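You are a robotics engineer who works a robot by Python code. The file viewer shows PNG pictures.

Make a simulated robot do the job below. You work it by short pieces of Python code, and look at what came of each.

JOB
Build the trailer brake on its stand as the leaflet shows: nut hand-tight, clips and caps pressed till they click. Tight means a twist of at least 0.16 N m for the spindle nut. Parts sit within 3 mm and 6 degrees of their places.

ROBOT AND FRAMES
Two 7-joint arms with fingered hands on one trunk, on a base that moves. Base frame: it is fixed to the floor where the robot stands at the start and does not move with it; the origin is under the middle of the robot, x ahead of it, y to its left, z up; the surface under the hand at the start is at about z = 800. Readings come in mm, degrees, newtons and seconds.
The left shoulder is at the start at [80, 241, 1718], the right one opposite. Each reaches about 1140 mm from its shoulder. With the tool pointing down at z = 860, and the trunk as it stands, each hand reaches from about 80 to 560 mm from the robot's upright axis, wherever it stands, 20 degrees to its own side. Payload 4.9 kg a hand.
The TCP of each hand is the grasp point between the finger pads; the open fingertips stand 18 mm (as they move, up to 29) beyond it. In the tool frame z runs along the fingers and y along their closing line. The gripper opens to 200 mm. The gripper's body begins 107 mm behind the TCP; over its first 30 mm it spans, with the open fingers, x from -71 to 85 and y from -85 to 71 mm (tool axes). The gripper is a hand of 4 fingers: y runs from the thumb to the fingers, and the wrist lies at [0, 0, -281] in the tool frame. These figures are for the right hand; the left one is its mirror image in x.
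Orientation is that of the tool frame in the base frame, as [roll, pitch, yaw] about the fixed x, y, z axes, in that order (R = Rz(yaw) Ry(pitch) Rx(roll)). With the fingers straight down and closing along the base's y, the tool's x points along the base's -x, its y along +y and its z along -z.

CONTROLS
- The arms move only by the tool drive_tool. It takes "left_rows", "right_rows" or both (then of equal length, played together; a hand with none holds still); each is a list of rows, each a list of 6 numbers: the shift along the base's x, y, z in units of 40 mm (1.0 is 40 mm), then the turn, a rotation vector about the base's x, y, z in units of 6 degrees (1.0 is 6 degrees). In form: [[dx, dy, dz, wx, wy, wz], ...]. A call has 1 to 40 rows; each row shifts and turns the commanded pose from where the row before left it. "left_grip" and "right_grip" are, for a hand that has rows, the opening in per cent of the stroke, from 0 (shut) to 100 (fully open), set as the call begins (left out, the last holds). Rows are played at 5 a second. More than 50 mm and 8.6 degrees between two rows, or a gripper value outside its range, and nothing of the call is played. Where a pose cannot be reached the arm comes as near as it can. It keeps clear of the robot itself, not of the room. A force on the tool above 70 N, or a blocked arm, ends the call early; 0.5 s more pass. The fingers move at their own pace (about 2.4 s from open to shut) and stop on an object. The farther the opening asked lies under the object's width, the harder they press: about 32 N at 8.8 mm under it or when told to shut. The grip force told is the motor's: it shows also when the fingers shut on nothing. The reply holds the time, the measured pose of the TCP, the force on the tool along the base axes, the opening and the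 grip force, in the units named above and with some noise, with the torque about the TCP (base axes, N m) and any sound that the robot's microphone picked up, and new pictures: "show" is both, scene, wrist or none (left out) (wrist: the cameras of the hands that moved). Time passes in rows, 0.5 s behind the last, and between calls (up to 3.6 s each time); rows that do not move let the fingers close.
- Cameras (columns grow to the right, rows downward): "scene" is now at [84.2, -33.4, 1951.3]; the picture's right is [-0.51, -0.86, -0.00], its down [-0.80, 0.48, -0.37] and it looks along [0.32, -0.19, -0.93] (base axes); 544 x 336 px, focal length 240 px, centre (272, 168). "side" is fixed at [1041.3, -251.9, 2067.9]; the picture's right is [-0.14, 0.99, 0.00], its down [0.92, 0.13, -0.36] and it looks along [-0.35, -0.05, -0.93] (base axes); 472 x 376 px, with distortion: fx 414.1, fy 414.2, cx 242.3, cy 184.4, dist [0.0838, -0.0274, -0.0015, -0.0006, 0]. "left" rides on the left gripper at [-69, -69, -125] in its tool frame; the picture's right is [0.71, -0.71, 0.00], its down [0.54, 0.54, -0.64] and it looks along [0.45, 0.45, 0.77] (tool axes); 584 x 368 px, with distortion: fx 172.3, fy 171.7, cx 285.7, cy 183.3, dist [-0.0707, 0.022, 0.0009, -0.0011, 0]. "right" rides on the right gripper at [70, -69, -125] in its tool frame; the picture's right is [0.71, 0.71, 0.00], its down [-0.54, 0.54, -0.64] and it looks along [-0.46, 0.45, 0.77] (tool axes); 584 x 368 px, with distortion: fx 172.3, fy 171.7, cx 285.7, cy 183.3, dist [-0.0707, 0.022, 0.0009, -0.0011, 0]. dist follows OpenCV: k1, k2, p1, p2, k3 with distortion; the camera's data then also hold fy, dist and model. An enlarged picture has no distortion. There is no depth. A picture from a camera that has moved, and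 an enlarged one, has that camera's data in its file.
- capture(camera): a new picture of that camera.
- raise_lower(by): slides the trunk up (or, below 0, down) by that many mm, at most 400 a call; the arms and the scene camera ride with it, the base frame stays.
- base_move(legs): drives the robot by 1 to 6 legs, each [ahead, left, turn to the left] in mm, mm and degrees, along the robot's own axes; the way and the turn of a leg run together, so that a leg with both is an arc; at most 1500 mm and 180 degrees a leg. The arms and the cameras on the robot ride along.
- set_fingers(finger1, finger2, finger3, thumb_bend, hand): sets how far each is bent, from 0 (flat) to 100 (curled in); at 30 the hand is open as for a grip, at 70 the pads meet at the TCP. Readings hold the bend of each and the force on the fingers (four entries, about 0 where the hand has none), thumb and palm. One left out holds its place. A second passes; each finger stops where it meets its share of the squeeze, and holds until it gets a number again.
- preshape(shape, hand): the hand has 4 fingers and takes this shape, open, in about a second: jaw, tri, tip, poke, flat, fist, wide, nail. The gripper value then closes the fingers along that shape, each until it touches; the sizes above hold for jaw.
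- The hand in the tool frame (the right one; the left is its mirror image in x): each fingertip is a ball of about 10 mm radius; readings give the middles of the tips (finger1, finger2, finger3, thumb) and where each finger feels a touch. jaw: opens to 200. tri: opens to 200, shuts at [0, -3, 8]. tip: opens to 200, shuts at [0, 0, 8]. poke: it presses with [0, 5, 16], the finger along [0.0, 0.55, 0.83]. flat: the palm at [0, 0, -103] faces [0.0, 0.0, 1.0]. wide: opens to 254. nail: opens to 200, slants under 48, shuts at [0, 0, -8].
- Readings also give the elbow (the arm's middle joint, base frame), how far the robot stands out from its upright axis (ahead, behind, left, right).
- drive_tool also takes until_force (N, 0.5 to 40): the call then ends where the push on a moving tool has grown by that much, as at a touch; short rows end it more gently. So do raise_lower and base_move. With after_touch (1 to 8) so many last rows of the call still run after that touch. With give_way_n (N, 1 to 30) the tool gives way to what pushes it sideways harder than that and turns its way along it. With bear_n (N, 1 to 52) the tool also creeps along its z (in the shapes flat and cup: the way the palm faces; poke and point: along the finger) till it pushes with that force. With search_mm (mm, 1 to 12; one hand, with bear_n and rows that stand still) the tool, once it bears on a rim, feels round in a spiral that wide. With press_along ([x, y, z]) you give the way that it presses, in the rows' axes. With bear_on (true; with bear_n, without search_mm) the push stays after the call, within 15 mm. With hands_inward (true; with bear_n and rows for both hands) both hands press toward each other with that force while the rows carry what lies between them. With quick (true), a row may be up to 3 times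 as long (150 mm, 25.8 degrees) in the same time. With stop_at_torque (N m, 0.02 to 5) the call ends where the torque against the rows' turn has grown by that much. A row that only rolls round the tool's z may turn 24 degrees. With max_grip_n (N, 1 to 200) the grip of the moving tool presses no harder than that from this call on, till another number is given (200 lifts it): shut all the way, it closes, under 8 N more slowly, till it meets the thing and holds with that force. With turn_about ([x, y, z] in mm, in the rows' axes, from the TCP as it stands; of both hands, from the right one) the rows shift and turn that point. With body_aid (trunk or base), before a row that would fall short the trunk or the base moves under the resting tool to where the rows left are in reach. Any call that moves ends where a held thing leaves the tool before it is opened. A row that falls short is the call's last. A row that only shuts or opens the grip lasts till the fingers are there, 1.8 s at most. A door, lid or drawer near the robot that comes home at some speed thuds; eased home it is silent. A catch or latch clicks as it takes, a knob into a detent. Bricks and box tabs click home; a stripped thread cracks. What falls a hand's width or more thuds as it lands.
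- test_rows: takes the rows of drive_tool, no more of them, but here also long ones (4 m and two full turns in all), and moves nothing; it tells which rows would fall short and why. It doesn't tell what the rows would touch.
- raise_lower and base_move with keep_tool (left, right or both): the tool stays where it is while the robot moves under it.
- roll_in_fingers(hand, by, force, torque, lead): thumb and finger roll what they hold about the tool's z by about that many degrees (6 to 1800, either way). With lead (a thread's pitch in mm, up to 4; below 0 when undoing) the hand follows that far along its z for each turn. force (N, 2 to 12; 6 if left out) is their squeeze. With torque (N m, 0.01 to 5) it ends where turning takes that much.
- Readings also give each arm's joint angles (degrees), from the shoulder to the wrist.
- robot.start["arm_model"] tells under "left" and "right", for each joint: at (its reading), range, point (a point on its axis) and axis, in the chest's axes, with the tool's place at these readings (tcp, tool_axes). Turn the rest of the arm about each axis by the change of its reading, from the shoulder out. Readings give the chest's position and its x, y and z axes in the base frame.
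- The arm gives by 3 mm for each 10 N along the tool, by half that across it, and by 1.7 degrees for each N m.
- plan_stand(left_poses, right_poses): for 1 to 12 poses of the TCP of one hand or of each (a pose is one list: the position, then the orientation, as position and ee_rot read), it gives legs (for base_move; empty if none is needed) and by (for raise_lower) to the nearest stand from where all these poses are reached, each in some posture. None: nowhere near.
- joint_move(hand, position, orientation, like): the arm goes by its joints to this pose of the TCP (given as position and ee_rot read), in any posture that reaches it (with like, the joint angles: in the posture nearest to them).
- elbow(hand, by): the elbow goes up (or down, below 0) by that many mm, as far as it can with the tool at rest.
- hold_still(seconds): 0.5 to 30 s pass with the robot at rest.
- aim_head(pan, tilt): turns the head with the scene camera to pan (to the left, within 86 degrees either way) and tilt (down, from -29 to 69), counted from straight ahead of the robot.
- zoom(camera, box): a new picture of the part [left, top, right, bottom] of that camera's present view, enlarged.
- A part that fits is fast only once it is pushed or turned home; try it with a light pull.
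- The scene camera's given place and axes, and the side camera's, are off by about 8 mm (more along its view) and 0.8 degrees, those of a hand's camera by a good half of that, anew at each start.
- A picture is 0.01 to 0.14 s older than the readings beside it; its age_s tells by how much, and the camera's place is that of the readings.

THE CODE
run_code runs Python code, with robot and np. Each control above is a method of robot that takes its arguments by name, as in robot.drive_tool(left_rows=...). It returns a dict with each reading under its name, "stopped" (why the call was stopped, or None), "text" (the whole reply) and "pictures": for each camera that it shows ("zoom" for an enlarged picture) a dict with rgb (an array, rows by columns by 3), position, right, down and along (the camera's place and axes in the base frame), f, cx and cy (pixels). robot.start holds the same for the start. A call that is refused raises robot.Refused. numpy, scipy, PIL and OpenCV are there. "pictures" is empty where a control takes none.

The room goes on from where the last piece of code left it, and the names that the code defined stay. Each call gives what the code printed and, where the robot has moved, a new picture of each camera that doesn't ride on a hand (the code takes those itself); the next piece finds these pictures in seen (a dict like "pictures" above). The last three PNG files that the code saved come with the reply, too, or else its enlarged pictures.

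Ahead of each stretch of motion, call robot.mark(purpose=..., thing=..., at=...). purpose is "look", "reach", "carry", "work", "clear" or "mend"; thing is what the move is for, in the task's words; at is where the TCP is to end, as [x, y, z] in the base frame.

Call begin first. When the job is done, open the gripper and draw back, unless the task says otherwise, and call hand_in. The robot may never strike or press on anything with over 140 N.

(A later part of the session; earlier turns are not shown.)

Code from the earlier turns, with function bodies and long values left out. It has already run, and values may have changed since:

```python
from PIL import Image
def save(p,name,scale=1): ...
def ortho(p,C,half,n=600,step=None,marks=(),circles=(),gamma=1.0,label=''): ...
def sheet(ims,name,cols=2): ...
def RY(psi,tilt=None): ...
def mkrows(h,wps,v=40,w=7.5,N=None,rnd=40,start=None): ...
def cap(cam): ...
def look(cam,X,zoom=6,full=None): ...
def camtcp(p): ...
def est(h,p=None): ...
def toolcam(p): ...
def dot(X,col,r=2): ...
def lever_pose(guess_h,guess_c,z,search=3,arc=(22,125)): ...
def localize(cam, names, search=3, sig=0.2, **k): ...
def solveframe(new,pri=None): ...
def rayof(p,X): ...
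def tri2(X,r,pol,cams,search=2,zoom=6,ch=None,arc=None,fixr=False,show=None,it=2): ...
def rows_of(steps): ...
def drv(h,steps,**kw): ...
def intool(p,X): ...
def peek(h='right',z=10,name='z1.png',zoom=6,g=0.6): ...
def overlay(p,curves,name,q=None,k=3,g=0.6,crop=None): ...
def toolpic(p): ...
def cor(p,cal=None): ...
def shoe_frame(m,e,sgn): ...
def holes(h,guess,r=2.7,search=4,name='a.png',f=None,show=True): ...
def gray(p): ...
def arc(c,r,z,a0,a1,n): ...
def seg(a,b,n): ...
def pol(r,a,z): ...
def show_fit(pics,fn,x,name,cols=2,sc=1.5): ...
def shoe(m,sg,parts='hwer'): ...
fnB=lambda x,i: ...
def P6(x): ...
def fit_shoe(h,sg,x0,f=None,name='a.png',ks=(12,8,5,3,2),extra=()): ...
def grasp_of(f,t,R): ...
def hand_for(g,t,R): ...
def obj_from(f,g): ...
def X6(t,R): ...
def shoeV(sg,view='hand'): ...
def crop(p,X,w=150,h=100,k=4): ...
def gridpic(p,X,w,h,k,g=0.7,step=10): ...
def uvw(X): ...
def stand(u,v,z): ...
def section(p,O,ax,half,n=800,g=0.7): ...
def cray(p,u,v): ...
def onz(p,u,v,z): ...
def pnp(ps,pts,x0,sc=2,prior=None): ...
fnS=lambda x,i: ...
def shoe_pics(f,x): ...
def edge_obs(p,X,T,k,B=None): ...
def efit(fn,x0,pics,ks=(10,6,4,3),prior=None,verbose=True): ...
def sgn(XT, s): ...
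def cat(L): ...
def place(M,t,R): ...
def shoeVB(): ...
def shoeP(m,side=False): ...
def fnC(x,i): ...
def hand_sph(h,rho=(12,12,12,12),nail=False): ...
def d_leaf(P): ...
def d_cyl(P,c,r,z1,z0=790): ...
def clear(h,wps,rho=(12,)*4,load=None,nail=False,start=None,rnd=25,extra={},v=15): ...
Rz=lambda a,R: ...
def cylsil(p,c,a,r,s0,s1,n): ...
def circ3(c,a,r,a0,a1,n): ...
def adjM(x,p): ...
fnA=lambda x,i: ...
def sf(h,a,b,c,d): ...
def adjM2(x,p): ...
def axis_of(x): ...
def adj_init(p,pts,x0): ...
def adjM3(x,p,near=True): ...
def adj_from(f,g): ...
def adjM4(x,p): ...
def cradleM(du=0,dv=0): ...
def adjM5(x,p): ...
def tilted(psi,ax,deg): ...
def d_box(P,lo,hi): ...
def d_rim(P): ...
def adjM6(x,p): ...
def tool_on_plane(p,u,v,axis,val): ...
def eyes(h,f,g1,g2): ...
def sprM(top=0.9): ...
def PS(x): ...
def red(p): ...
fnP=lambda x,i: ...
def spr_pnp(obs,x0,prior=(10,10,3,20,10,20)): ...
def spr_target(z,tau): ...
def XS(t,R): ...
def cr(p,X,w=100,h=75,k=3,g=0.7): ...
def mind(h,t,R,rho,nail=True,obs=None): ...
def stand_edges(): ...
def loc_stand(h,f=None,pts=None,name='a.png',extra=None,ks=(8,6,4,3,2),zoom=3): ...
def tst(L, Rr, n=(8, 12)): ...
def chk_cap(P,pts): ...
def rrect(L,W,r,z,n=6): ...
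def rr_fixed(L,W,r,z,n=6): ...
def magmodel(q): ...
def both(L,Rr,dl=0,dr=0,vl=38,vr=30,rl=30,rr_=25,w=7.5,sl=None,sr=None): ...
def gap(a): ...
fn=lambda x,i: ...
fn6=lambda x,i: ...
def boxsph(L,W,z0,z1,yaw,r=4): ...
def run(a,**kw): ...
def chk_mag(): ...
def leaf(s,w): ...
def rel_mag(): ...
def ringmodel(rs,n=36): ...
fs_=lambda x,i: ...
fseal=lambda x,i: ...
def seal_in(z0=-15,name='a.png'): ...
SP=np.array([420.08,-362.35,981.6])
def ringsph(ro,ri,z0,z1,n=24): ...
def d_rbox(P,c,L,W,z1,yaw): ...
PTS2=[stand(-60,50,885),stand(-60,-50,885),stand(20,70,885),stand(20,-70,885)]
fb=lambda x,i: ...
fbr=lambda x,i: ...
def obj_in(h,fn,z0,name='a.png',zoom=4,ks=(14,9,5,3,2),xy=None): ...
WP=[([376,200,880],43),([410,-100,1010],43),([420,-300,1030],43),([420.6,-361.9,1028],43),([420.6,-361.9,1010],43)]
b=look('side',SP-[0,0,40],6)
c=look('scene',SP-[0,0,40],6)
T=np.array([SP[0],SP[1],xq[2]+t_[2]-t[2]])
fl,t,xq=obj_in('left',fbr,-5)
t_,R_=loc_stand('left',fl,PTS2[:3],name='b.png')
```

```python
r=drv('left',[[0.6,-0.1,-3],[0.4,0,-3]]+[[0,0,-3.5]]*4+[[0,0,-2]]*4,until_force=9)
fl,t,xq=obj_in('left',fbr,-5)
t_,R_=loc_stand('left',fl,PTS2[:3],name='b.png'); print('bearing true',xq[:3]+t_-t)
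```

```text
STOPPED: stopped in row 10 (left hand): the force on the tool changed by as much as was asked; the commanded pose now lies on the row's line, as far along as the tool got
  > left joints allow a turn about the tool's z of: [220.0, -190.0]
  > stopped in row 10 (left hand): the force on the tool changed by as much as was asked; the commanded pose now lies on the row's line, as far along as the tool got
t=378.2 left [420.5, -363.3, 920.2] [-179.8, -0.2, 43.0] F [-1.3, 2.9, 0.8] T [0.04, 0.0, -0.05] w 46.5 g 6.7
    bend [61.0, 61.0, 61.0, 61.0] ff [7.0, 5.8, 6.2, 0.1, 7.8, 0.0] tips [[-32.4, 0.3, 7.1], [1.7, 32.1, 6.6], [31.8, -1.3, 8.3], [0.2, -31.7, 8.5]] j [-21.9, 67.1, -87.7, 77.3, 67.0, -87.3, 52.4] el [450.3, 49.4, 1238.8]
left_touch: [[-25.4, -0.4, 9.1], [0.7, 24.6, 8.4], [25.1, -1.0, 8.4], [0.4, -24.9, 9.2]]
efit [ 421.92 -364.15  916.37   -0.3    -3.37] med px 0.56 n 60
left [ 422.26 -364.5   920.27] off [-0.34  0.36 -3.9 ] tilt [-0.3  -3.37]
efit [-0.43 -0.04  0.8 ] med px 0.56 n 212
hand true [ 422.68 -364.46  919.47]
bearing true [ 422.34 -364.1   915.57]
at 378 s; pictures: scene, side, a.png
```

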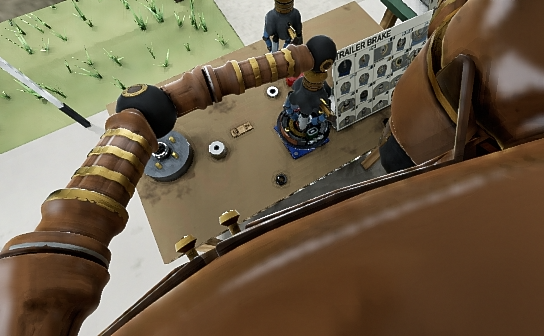

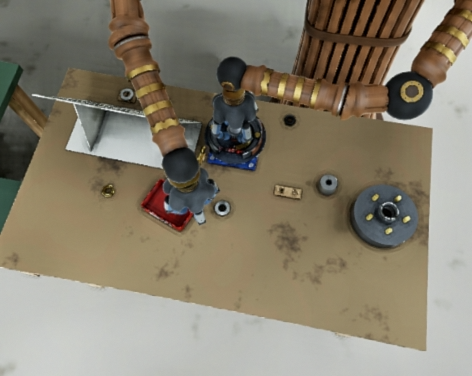

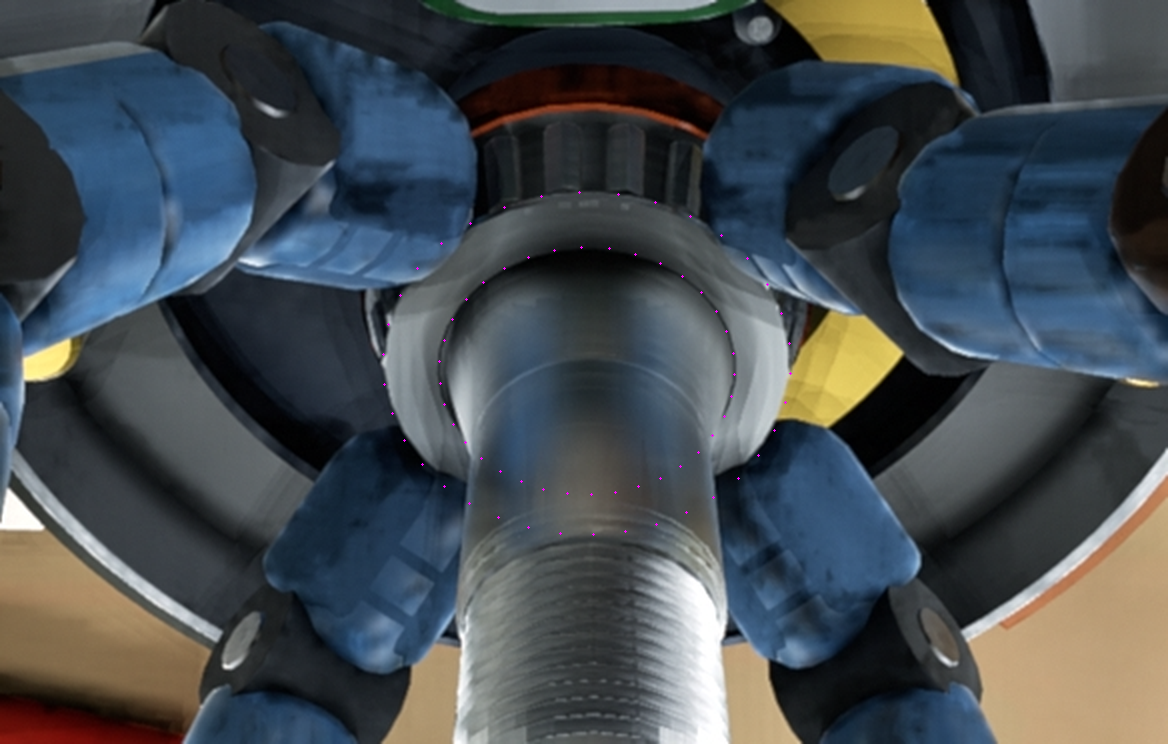

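```python
robot.mark(purpose='clear',thing='inner bearing',at=[421,-363,1015])
r=drv('left',[[0,0,0]],left_grip=30,max_grip_n=200)
DR=np.array([606,130,860.])
b=look('side',DR,4); c=look('scene',DR,6); fr=cap('right')
sheet([Image.fromarray(p_['rgb']).resize((944,int(944*p_['rgb'].shape[0]/p_['rgb'].shape[1])),Image.LANCZOS) for p_ in (b,c)],'a.png')
```

```text
> left joints allow a turn about the tool's z of: [220.0, -190.0]
t=379.5 left [422.4, -364.3, 920.1] [-179.9, -0.2, 43.0] F [-0.1, 0.4, 0.2] T [0.01, -0.02, -0.02] w 60.1 g 0.0
    bend [58.0, 58.0, 58.0, 58.0] ff [0.0, 0.1, 0.1, 0.0, 0.0, 0.0] tips [[-39.3, 0.1, 8.2], [1.0, 38.6, 7.8], [38.5, -0.2, 8.1], [-0.3, -39.7, 8.3]] j [-21.9, 67.0, -87.7, 77.3, 66.9, -87.2, 52.4] el [450.3, 49.4, 1238.8]
at 380 s; pictures: scene, side, a.png
```

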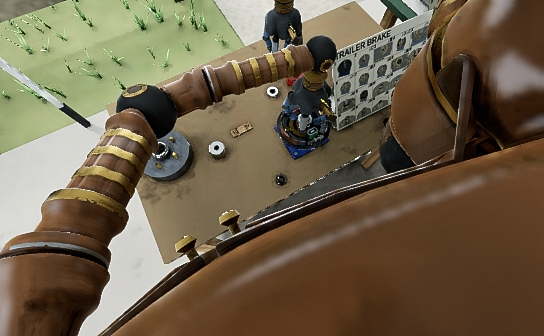

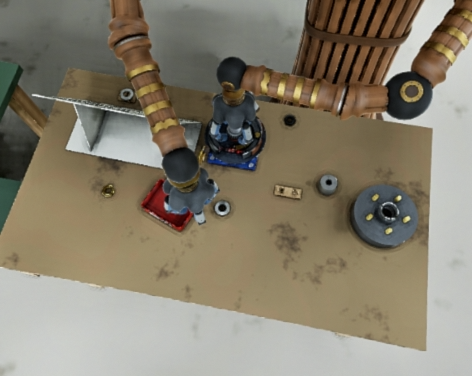

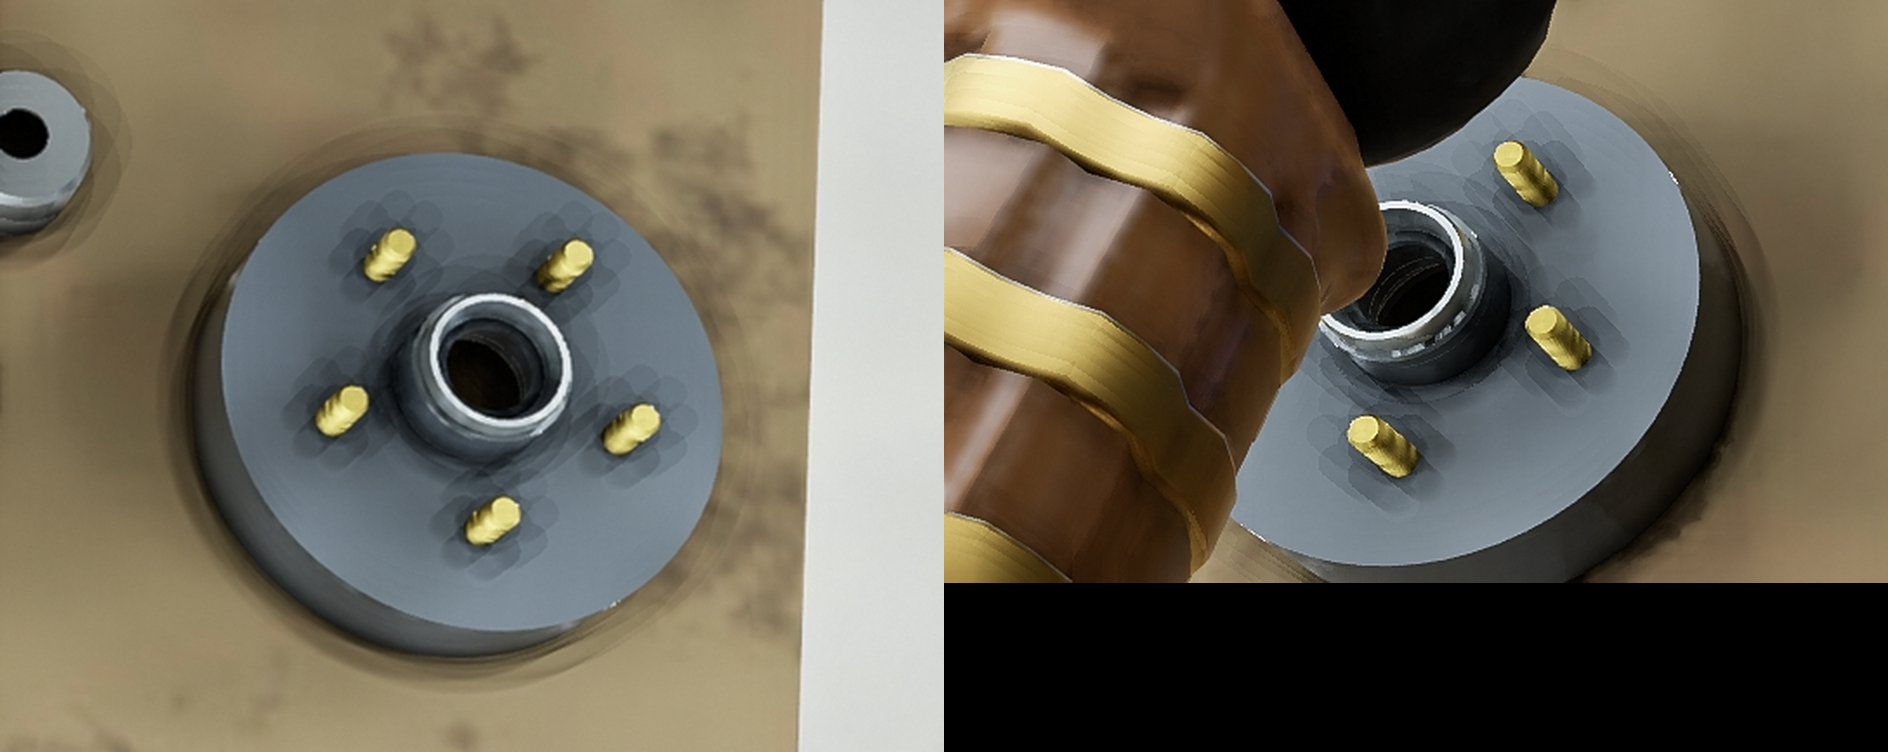

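```python
b6=look('side',[606,130,870],6)
def fd(x,i):
    c_=x[:2]
    L=[arc(c_,x[2],x[3],0,355,60)]
    return cat(L)
xd=efit(lambda x,i:(arc(x[:2],x[2],x[3],0,355,72) if i==0 else arc(x[:2],x[2],x[3],150,330,40)),[606,130,97,845],[b,c],ks=(25,15,8,4,2),prior=[10,10,10,15])
show_fit([b,c],lambda x,i:arc(x[:2],x[2],x[3],0,355,72),xd,'a.png',sc=1.7)
xh=efit(lambda x,i:cat([sgn(arc(x[:2],x[2],x[3],*((0,355,40) if i==0 else (150,330,25))),1)]),[606,130,23,882],[b6,c],ks=(15,8,4,2),prior=[10,10,10,15])
print(xd,xh)
Cd=xd[:2]
sheet([ortho(b6,np.r_[Cd,xh[3]],70,800,circles=[(np.r_[Cd,xh[3]],xh[2]),(np.r_[Cd,xh[3]],26.5),(np.r_[Cd,xd[3]],30)]),ortho(b6,np.r_[Cd,xd[3]],70,800,circles=[(np.r_[Cd,xd[3]],30),(np.r_[Cd,xd[3]],57)])],'b.png')
```

```text
efit [605.61 131.73  95.43 847.77] med px 0.07 n 113
efit [605.72 131.88  23.4  880.77] med px 0.10 n 69
[605.61 131.73  95.43 847.77] [605.72 131.88  23.4  880.77]
at 380 s; pictures: a.png, b.png
```

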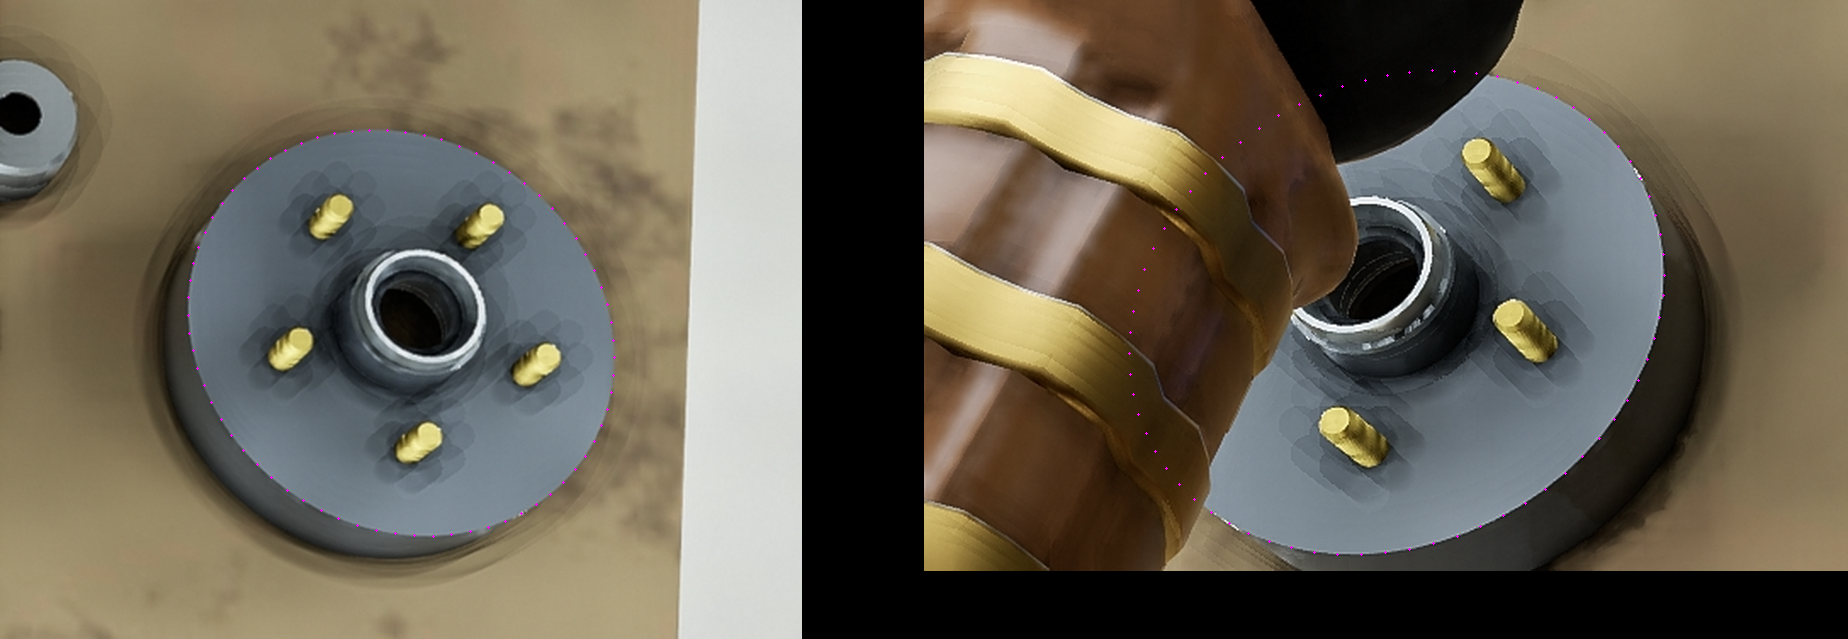

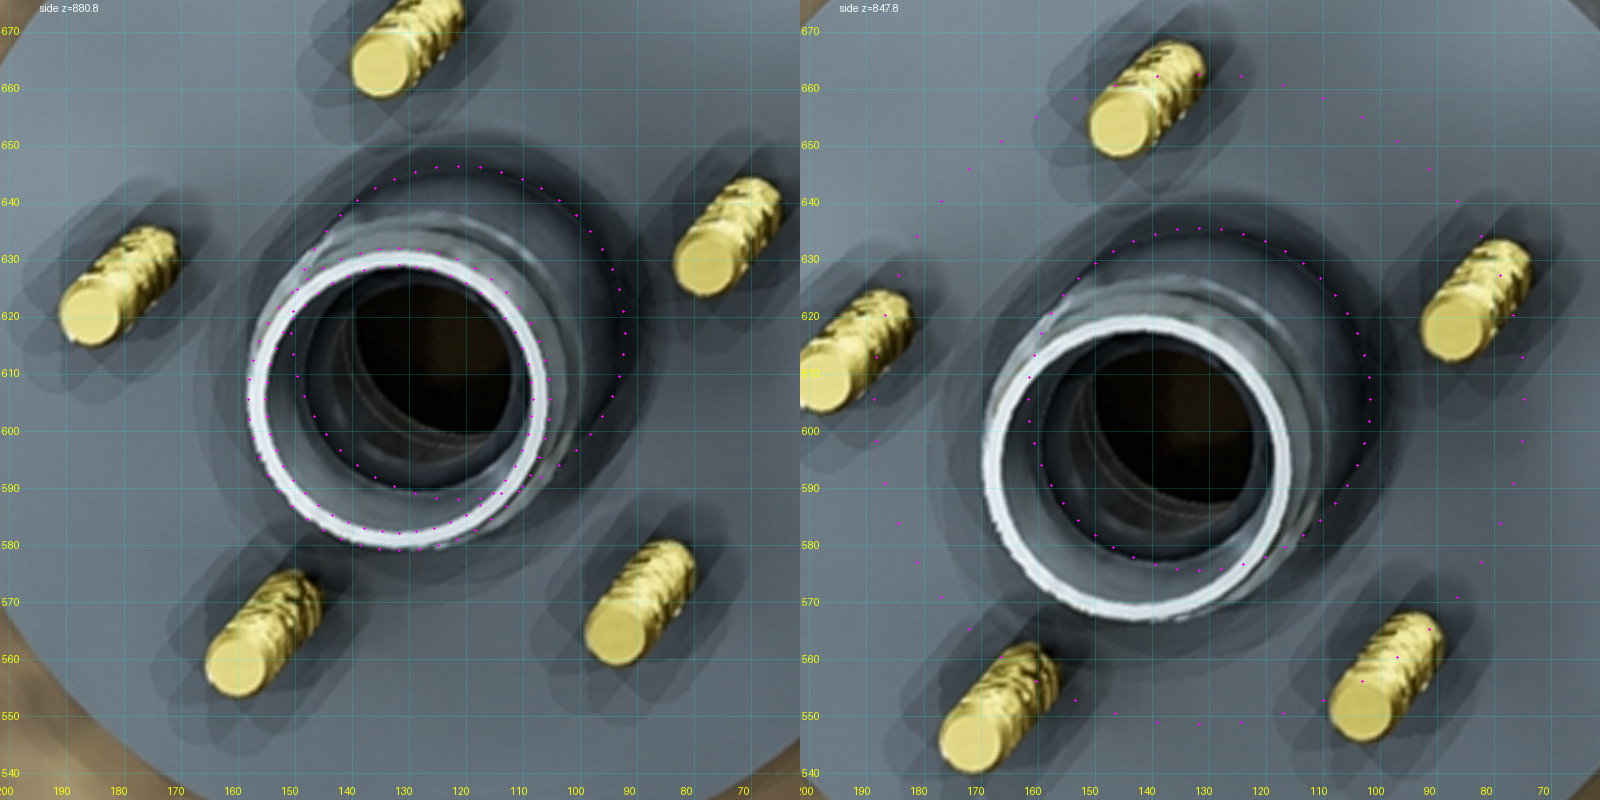

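```python
DC=np.array([605.65,131.8,847.8])
robot.mark(purpose='reach',thing='brake drum',at=[605.6,131.8,838])
tl,_=est('left')
WP=[([tl[0],tl[1],1005],43),([430,-335,1030],43),([570,40,990],43),([DC[0],DC[1],950],43),([DC[0],DC[1],880],43)]
clear('left',WP,rho=(110,)*4,rnd=25,extra={'drum':lambda P:d_cyl(P,DC[:2],95.4,848,800),'studs':lambda P:d_cyl(P,DC[:2],63,881,800)},start=(tl+[0,0,25],RY(43)))
r=run(dict(left_rows=mkrows('left',WP,v=38,rnd=25,start=est('left'))),left_grip=100)
fdr=lambda x,i:place(cat([arc([0,0],95.43,0,0,355,72),sgn(arc([0,0],23.4,33.0,0,355,30),1)]),*P6(list(x)+[0]))
fl=cap('left'); t,R=camtcp(fl); save(fl,'a.png',2)
b=look('side',SP-[0,0,80],5); c=look('scene',SP-[0,0,80],6)
T=np.array([SP[0],SP[1],901.8])
sheet([ortho(p_,T,105,900,circles=[(T,89),(T,85)]) for p_ in (b,c)],'c.png')
bS,cS=b,c
```

```text
('hand', 'leaf') 44.8 tcp [ 421. -364.  988.] pt [  0. 110. -18.]
('hand', 'spindle') 38.7 tcp [ 453. -272. 1023.] pt [-110.    0.    8.]
('hand', 'shoes') 29.0 tcp [ 421. -364.  945.] pt [   0. -110.    8.]
('hand', 'pins') 47.1 tcp [ 421. -364.  945.] pt [110.   0.   8.]
('hand', 'drum') 17.1 tcp [606. 132. 880.] pt [   0. -110.    8.]
('hand', 'studs') 36.0 tcp [606. 132. 884.] pt [   0. -110.    8.]
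  > left joints allow a turn about the tool's z of: [200.0, -180.0]
t=384.2 left [605.0, 134.6, 882.8] [179.8, 0.2, 43.0] F [-0.2, -0.1, -0.4] T [0.01, -0.01, 0.0] w 200.2 g 0.0
    bend [30.0, 30.0, 30.0, 30.0] ff [0.1, 0.0, 0.1, 0.1, 0.1, 0.0] tips [[-109.5, -0.5, 7.9], [-0.6, 109.6, 7.9], [110.1, 0.3, 9.2], [-0.2, -109.9, 8.4]] j [44.0, 65.6, -102.9, 105.3, 63.0, -84.7, 18.2] el [398.1, 490.6, 1218.8]
at 384 s; pictures: scene, side, a.png, c.png
```

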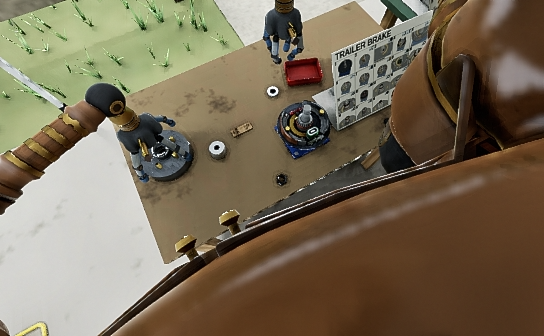

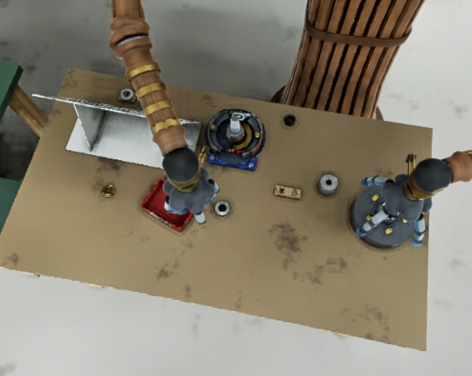

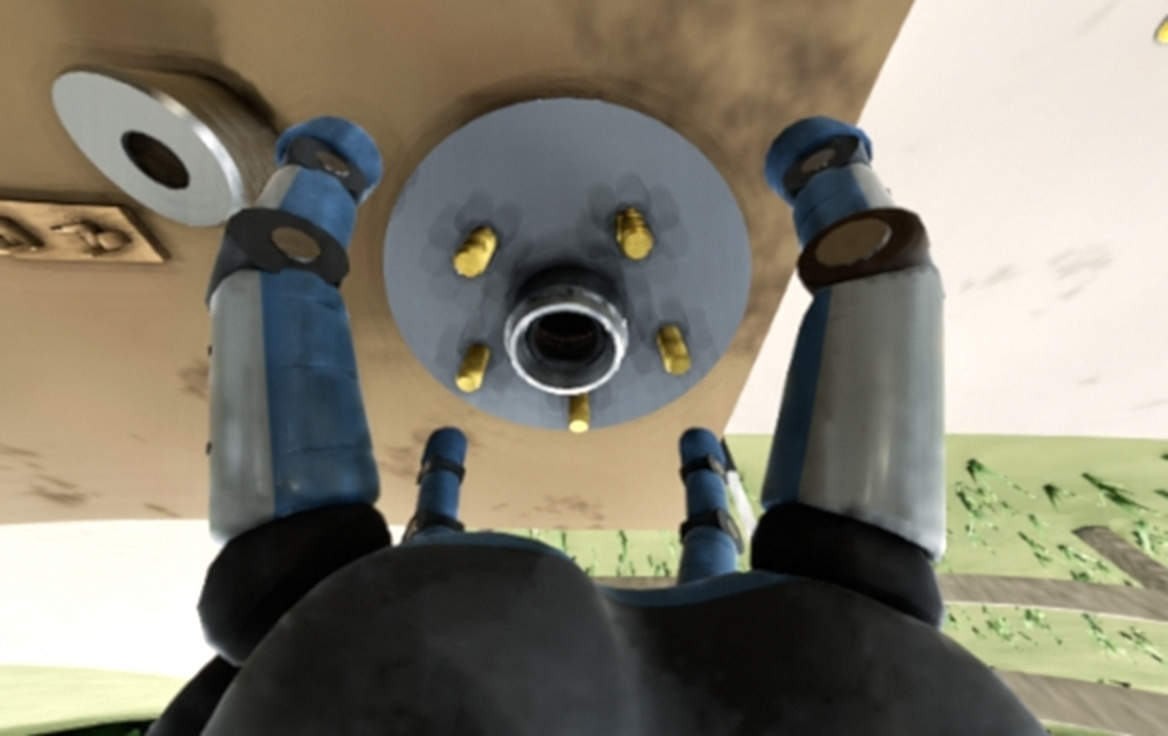

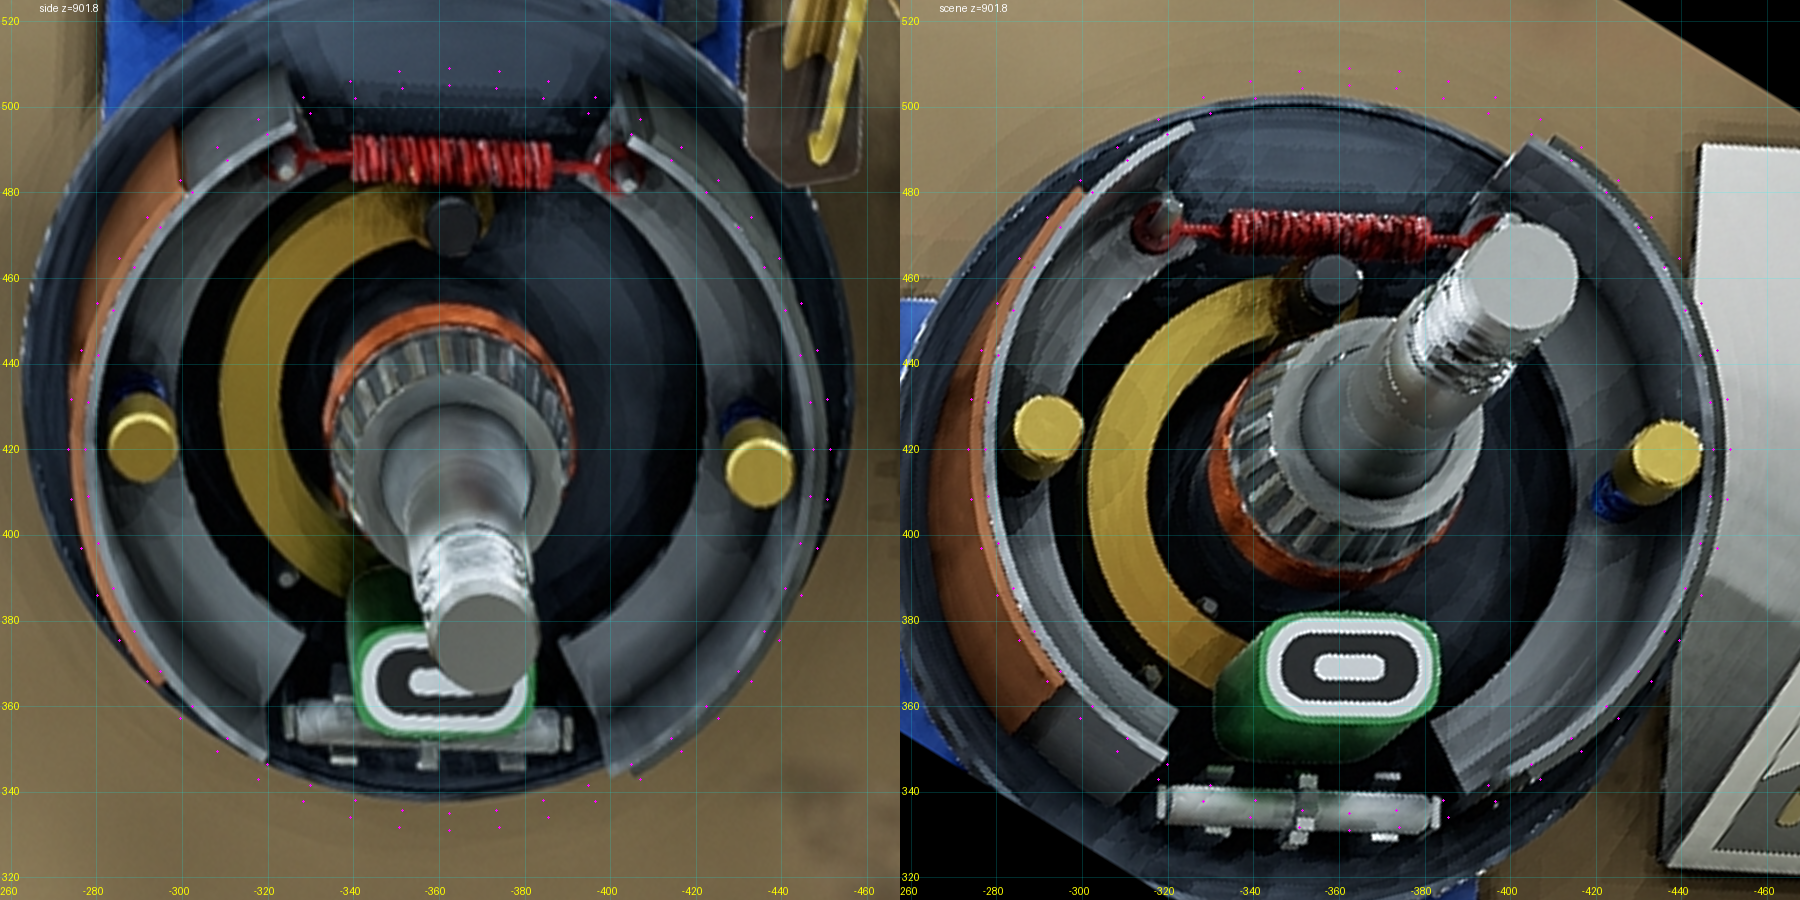

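```python
def drum_in(z0,name='a.png'):
    fl=cap('left'); t,R=camtcp(fl)
    ps=look('left',[t[0]-20,t[1],t[2]+z0],1.7,fl)
    xq=efit(fdr,[t[0],t[1],t[2]+z0,0,0],[ps],ks=(12,8,5,3,2),prior=[4,4,4,3,3]); print(t,'off',xq[:3]-t,'tilt',xq[3:])
    show_fit([ps],fdr,xq,name,cols=1,sc=2); return fl,t,xq
fl,t,xq=drum_in(-34)
# lining radii
for nm,(a0,a1) in (('left',(45,135)),('right',(-140,-45))):
    xs_=efit(lambda x,i:arc([x[0],x[1]],x[2],901.8,a0,a1,30),[420.08,-362.35,82],[bS,cS],ks=(4,3,2),prior=[1,1,1]); print(nm,xs_)
```

```text
efit [604.98 131.86 847.51  -0.02   0.18] med px 0.11 n 107
[604.41 134.91 880.6 ] off [  0.57  -3.05 -33.1 ] tilt [-0.02  0.18]
efit [ 420.34 -361.97   82.51] med px 0.10 n 63
left [ 420.34 -361.97   82.51]
efit [ 420.06 -362.84   82.12] med px 0.09 n 63
right [ 420.06 -362.84   82.12]
at 384 s; pictures: a.png
```

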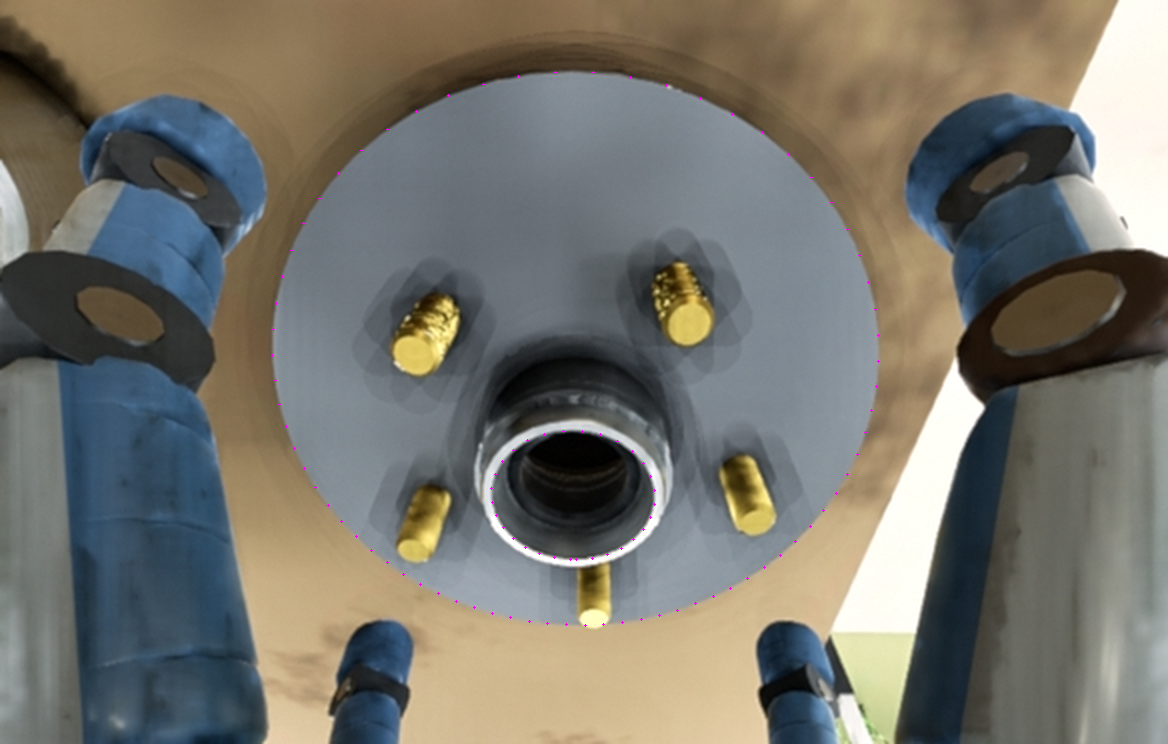

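```python
r=drv('left',[[0.3,-1.6,-4],[0.3,-1.2,-7],[0,-0.2,-10],[0,0,-10],[0,0,-7],[0,0,-4]])
fl,t,xq=drum_in(9)
```

```text
> left joints allow a turn about the tool's z of: [200.0, -190.0]
t=385.9 left [607.0, 130.7, 837.7] [179.8, 0.2, 43.0] F [-0.3, -1.0, 0.1] T [-0.01, 0.05, -0.01] w 200.2 g 0.1
    bend [30.0, 30.0, 30.0, 30.0] ff [0.0, 0.1, 0.0, 0.0, 0.0, 0.0] tips [[-109.5, -0.5, 7.9], [-0.6, 109.6, 7.9], [110.1, 0.3, 9.2], [-0.2, -109.9, 8.4]] j [43.1, 63.3, -105.5, 101.6, 60.5, -81.4, 17.3] el [394.3, 480.1, 1199.6]
efit [606.16 130.76 846.99  -0.09   0.1 ] med px 0.15 n 103
[605.75 128.92 837.32] off [0.41 1.84 9.67] tilt [-0.09  0.1 ]
at 386 s; pictures: scene, side, a.png
```

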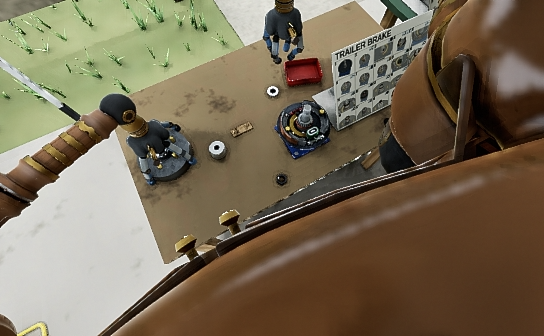

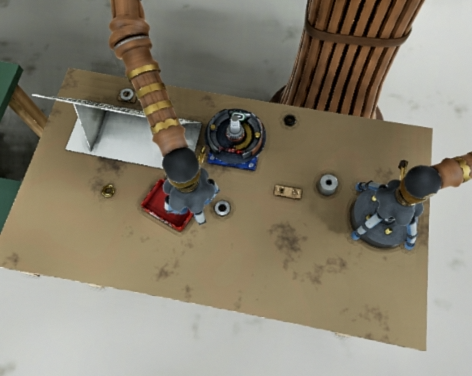

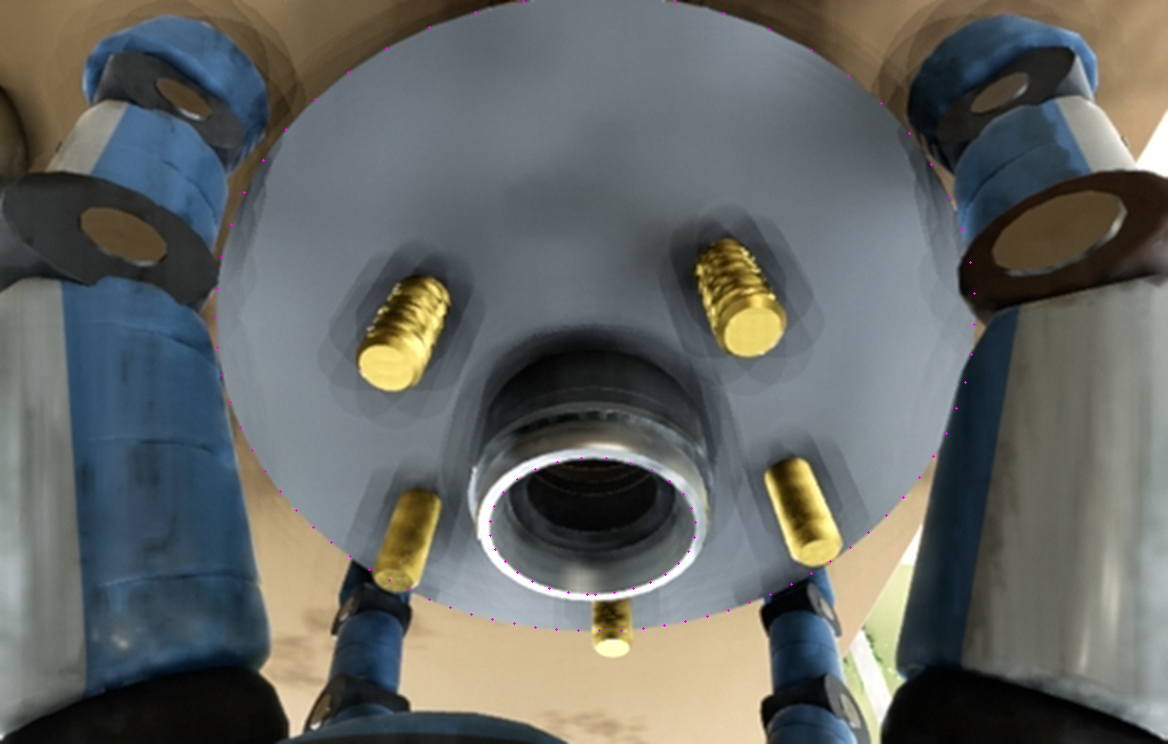

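```python
r=drv('left',[[0.3,1.2,0],[0,0,0],[0,0,0],[0,0,0]],left_grip=0)
fl,t,xq=drum_in(9)
robot.mark(purpose='carry',thing='brake drum',at=[420.1,-362.4,911])
r=drv('left',[[0,0,3],[0,0,5],[0,0,7],[0,0,7],[0,0,4]])
fl,t,xq=drum_in(9)
```

```text
> left joints allow a turn about the tool's z of: [200.0, -190.0]
t=387.2 left [605.5, 131.2, 838.6] [179.8, 0.1, 43.1] F [-2.4, 1.2, 0.8] T [0.0, -0.05, 0.09] w 186.5 g 32.3
    bend [33.0, 34.0, 33.0, 33.0] ff [27.7, 28.6, 27.9, 0.1, 31.2, 0.0] tips [[-100.5, 0.9, 9.0], [0.0, 101.8, 8.9], [101.7, -0.4, 8.6], [-0.5, -101.6, 8.9]] j [43.2, 63.3, -105.5, 101.6, 60.4, -81.4, 17.4] el [395.0, 481.1, 1199.2]
left_touch: [[-95.4, 0.3, 6.9], [-1.1, 95.3, 6.8], [95.1, 1.1, 7.8], [1.4, -95.6, 1.7]]
efit [605.92 131.45 847.21  -0.2    0.18] med px 0.15 n 103
[605.86 130.96 837.6 ] off [0.07 0.49 9.6 ] tilt [-0.2   0.18]
  > left joints allow a turn about the tool's z of: [200.0, -190.0]
t=388.9 left [607.3, 130.6, 863.9] [179.9, 0.2, 42.9] F [-0.3, -0.1, -28.4] T [0.03, -0.03, 0.01] w 185.9 g 31.8
    bend [33.0, 33.0, 33.0, 33.0] ff [30.5, 31.5, 30.0, 0.0, 32.3, 0.0] tips [[-100.5, 0.9, 9.0], [0.0, 101.8, 8.9], [100.7, 0.6, 9.0], [-0.5, -101.6, 8.9]] j [43.6, 64.4, -103.7, 104.0, 61.7, -83.8, 17.9] el [394.9, 490.3, 1206.8]
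left_touch: [[-94.9, 0.2, 6.8], [-1.1, 95.7, 7.4], [95.0, 0.7, 7.7], [1.1, -95.2, 1.1]]
efit [606.01 131.79 873.21  -0.09   0.22] med px 0.11 n 102
[605.81 131.5  864.37] off [0.2  0.28 8.85] tilt [-0.09  0.22]
at 389 s; pictures: scene, side, a.png
```

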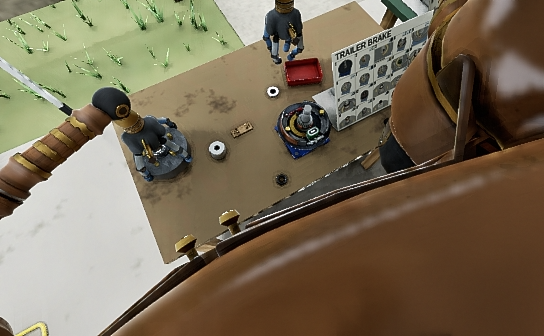

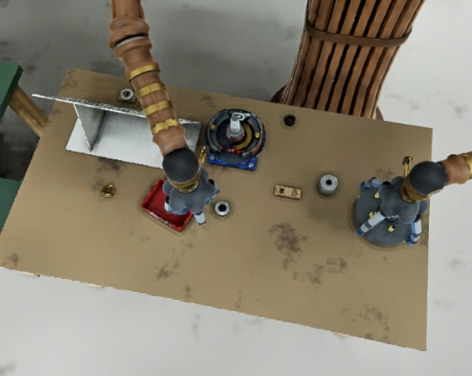

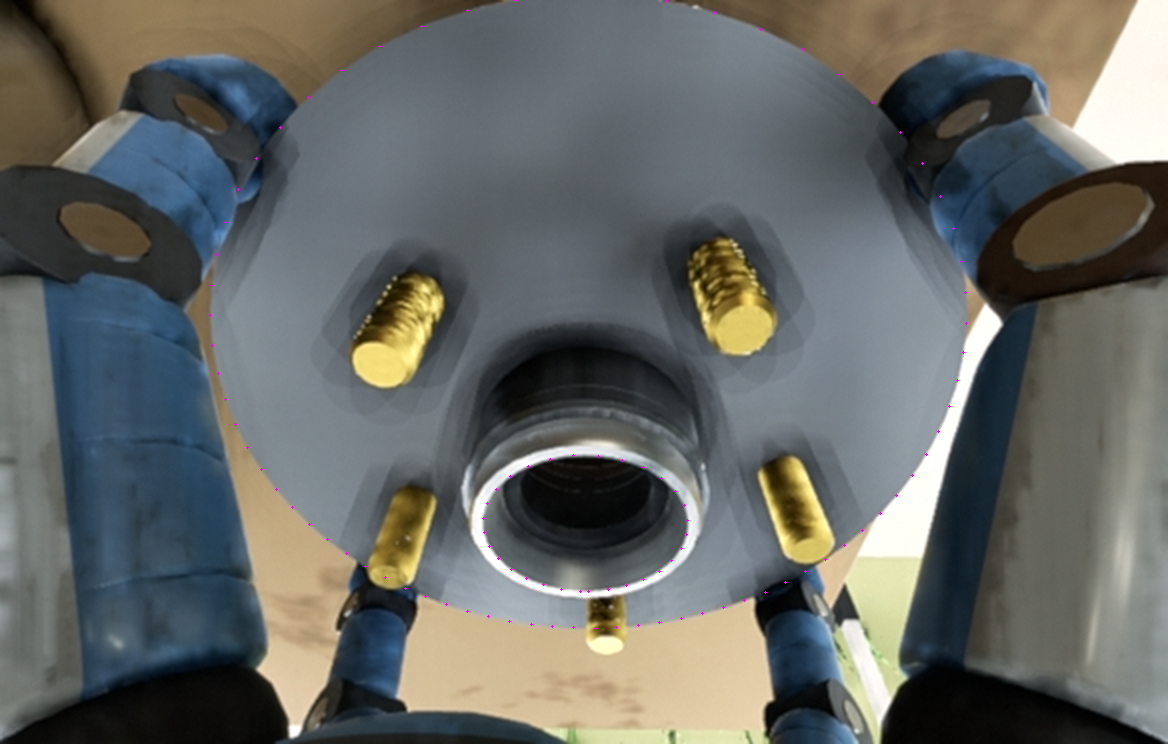

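```python
def discsph(R_,z0,z1,r_=6):
    return np.array([[ (R_-r_)*np.cos(a),(R_-r_)*np.sin(a),z,r_] for a in np.linspace(0,2*np.pi,72,endpoint=False) for z in (z0+r_,z1-r_)])
WP=[([606,131,910],43),([560,0,1020],43),([480,-210,1050],43),([420.1,-362.4,1048],43),([420.1,-362.4,1030],43)]
clear('left',WP,rho=(101,)*4,load=discsph(95.4,-9,38.2),rnd=25,v=8,extra={'gcap':lambda P:d_cyl(P,np.array([524,-45.5]),29,840,800)})
r=run(dict(left_rows=mkrows('left',WP,v=28,rnd=25,start=est('left'))))
fl,t,xq=drum_in(9)
def drum_true(z,name='c.png'):
    b=look('side',[SP[0],SP[1],z],4); c=look('scene',[SP[0],SP[1],z],4.5)
    fn=lambda x,i:place(cat([arc([0,0],95.43,0,0,355,120)]),*P6(list(x)+[0]))
    x=efit(fn,[SP[0],SP[1],z,0,0],[b,c],ks=(14,9,5,3,2),prior=[5,5,5,0.5,0.5]); show_fit([b,c],fn,x,name,sc=1.7)
    print('drum off',x[:2]-SP[:2],'top',x[2],'tilt',x[3:]); return x
xD=drum_true(xq[2])
```

```text
('hand', 'leaf') 49.0 tcp [ 420. -362. 1030.] pt [  0. 103. -18.]
('hand', 'spindle') 55.9 tcp [ 452. -281. 1049.] pt [-101.    0.    8.]
('hand', 'shoes') 109.8 tcp [ 420. -362. 1030.] pt [   0. -101.    8.]
('hand', 'pins') 121.1 tcp [ 420. -362. 1030.] pt [101.   0.   8.]
('hand', 'gcap') 69.8 tcp [607. 131. 864.] pt [-101.    0.    8.]
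('load', 'leaf') 45.4 tcp [ 420. -362. 1030.] pt [-38.  81.  32.]
('load', 'spindle') 29.2 tcp [ 449. -289. 1049.] pt [-77.  45.  32.]
('load', 'shoes') 90.0 tcp [ 420. -362. 1030.] pt [ 31. -84.  32.]
('load', 'pins') 89.5 tcp [ 420. -362. 1030.] pt [-63.  63.  32.]
('load', 'gcap') 70.5 tcp [606. 131. 871.] pt [-84.  31.  32.]
  > left joints allow a turn about the tool's z of: [230.0, -130.0]
t=394.6 left [418.8, -363.8, 1029.4] [-179.9, 0.1, 43.0] F [0.0, 0.3, -28.8] T [-0.05, -0.04, -0.01] w 185.9 g 32.5
    bend [33.0, 34.0, 33.0, 33.0] ff [30.8, 30.9, 30.7, 0.0, 32.0, 0.0] tips [[-100.7, 0.0, 8.9], [0.0, 101.8, 8.9], [100.7, 0.6, 9.0], [-0.6, -100.8, 8.6]] j [-20.8, 72.8, -82.4, 83.6, 72.0, -95.2, 55.4] el [465.9, 50.2, 1286.1]
left_touch: [[-95.8, -0.7, 6.7], [-0.8, 95.1, 7.1], [95.1, 0.6, 6.1], [0.5, -94.3, 2.1]]
efit [ 420.04 -363.7  1037.69    0.16    0.25] med px 0.10 n 103
[ 419.73 -363.89 1029.27] off [0.32 0.19 8.42] tilt [0.16 0.25]
efit [ 419.42 -363.12 1037.59    0.09    0.42] med px 0.21 n 202
drum off [-0.66 -0.77] top 1037.5895826407718 tilt [0.09 0.42]
at 395 s; pictures: scene, side, a.png, c.png
```

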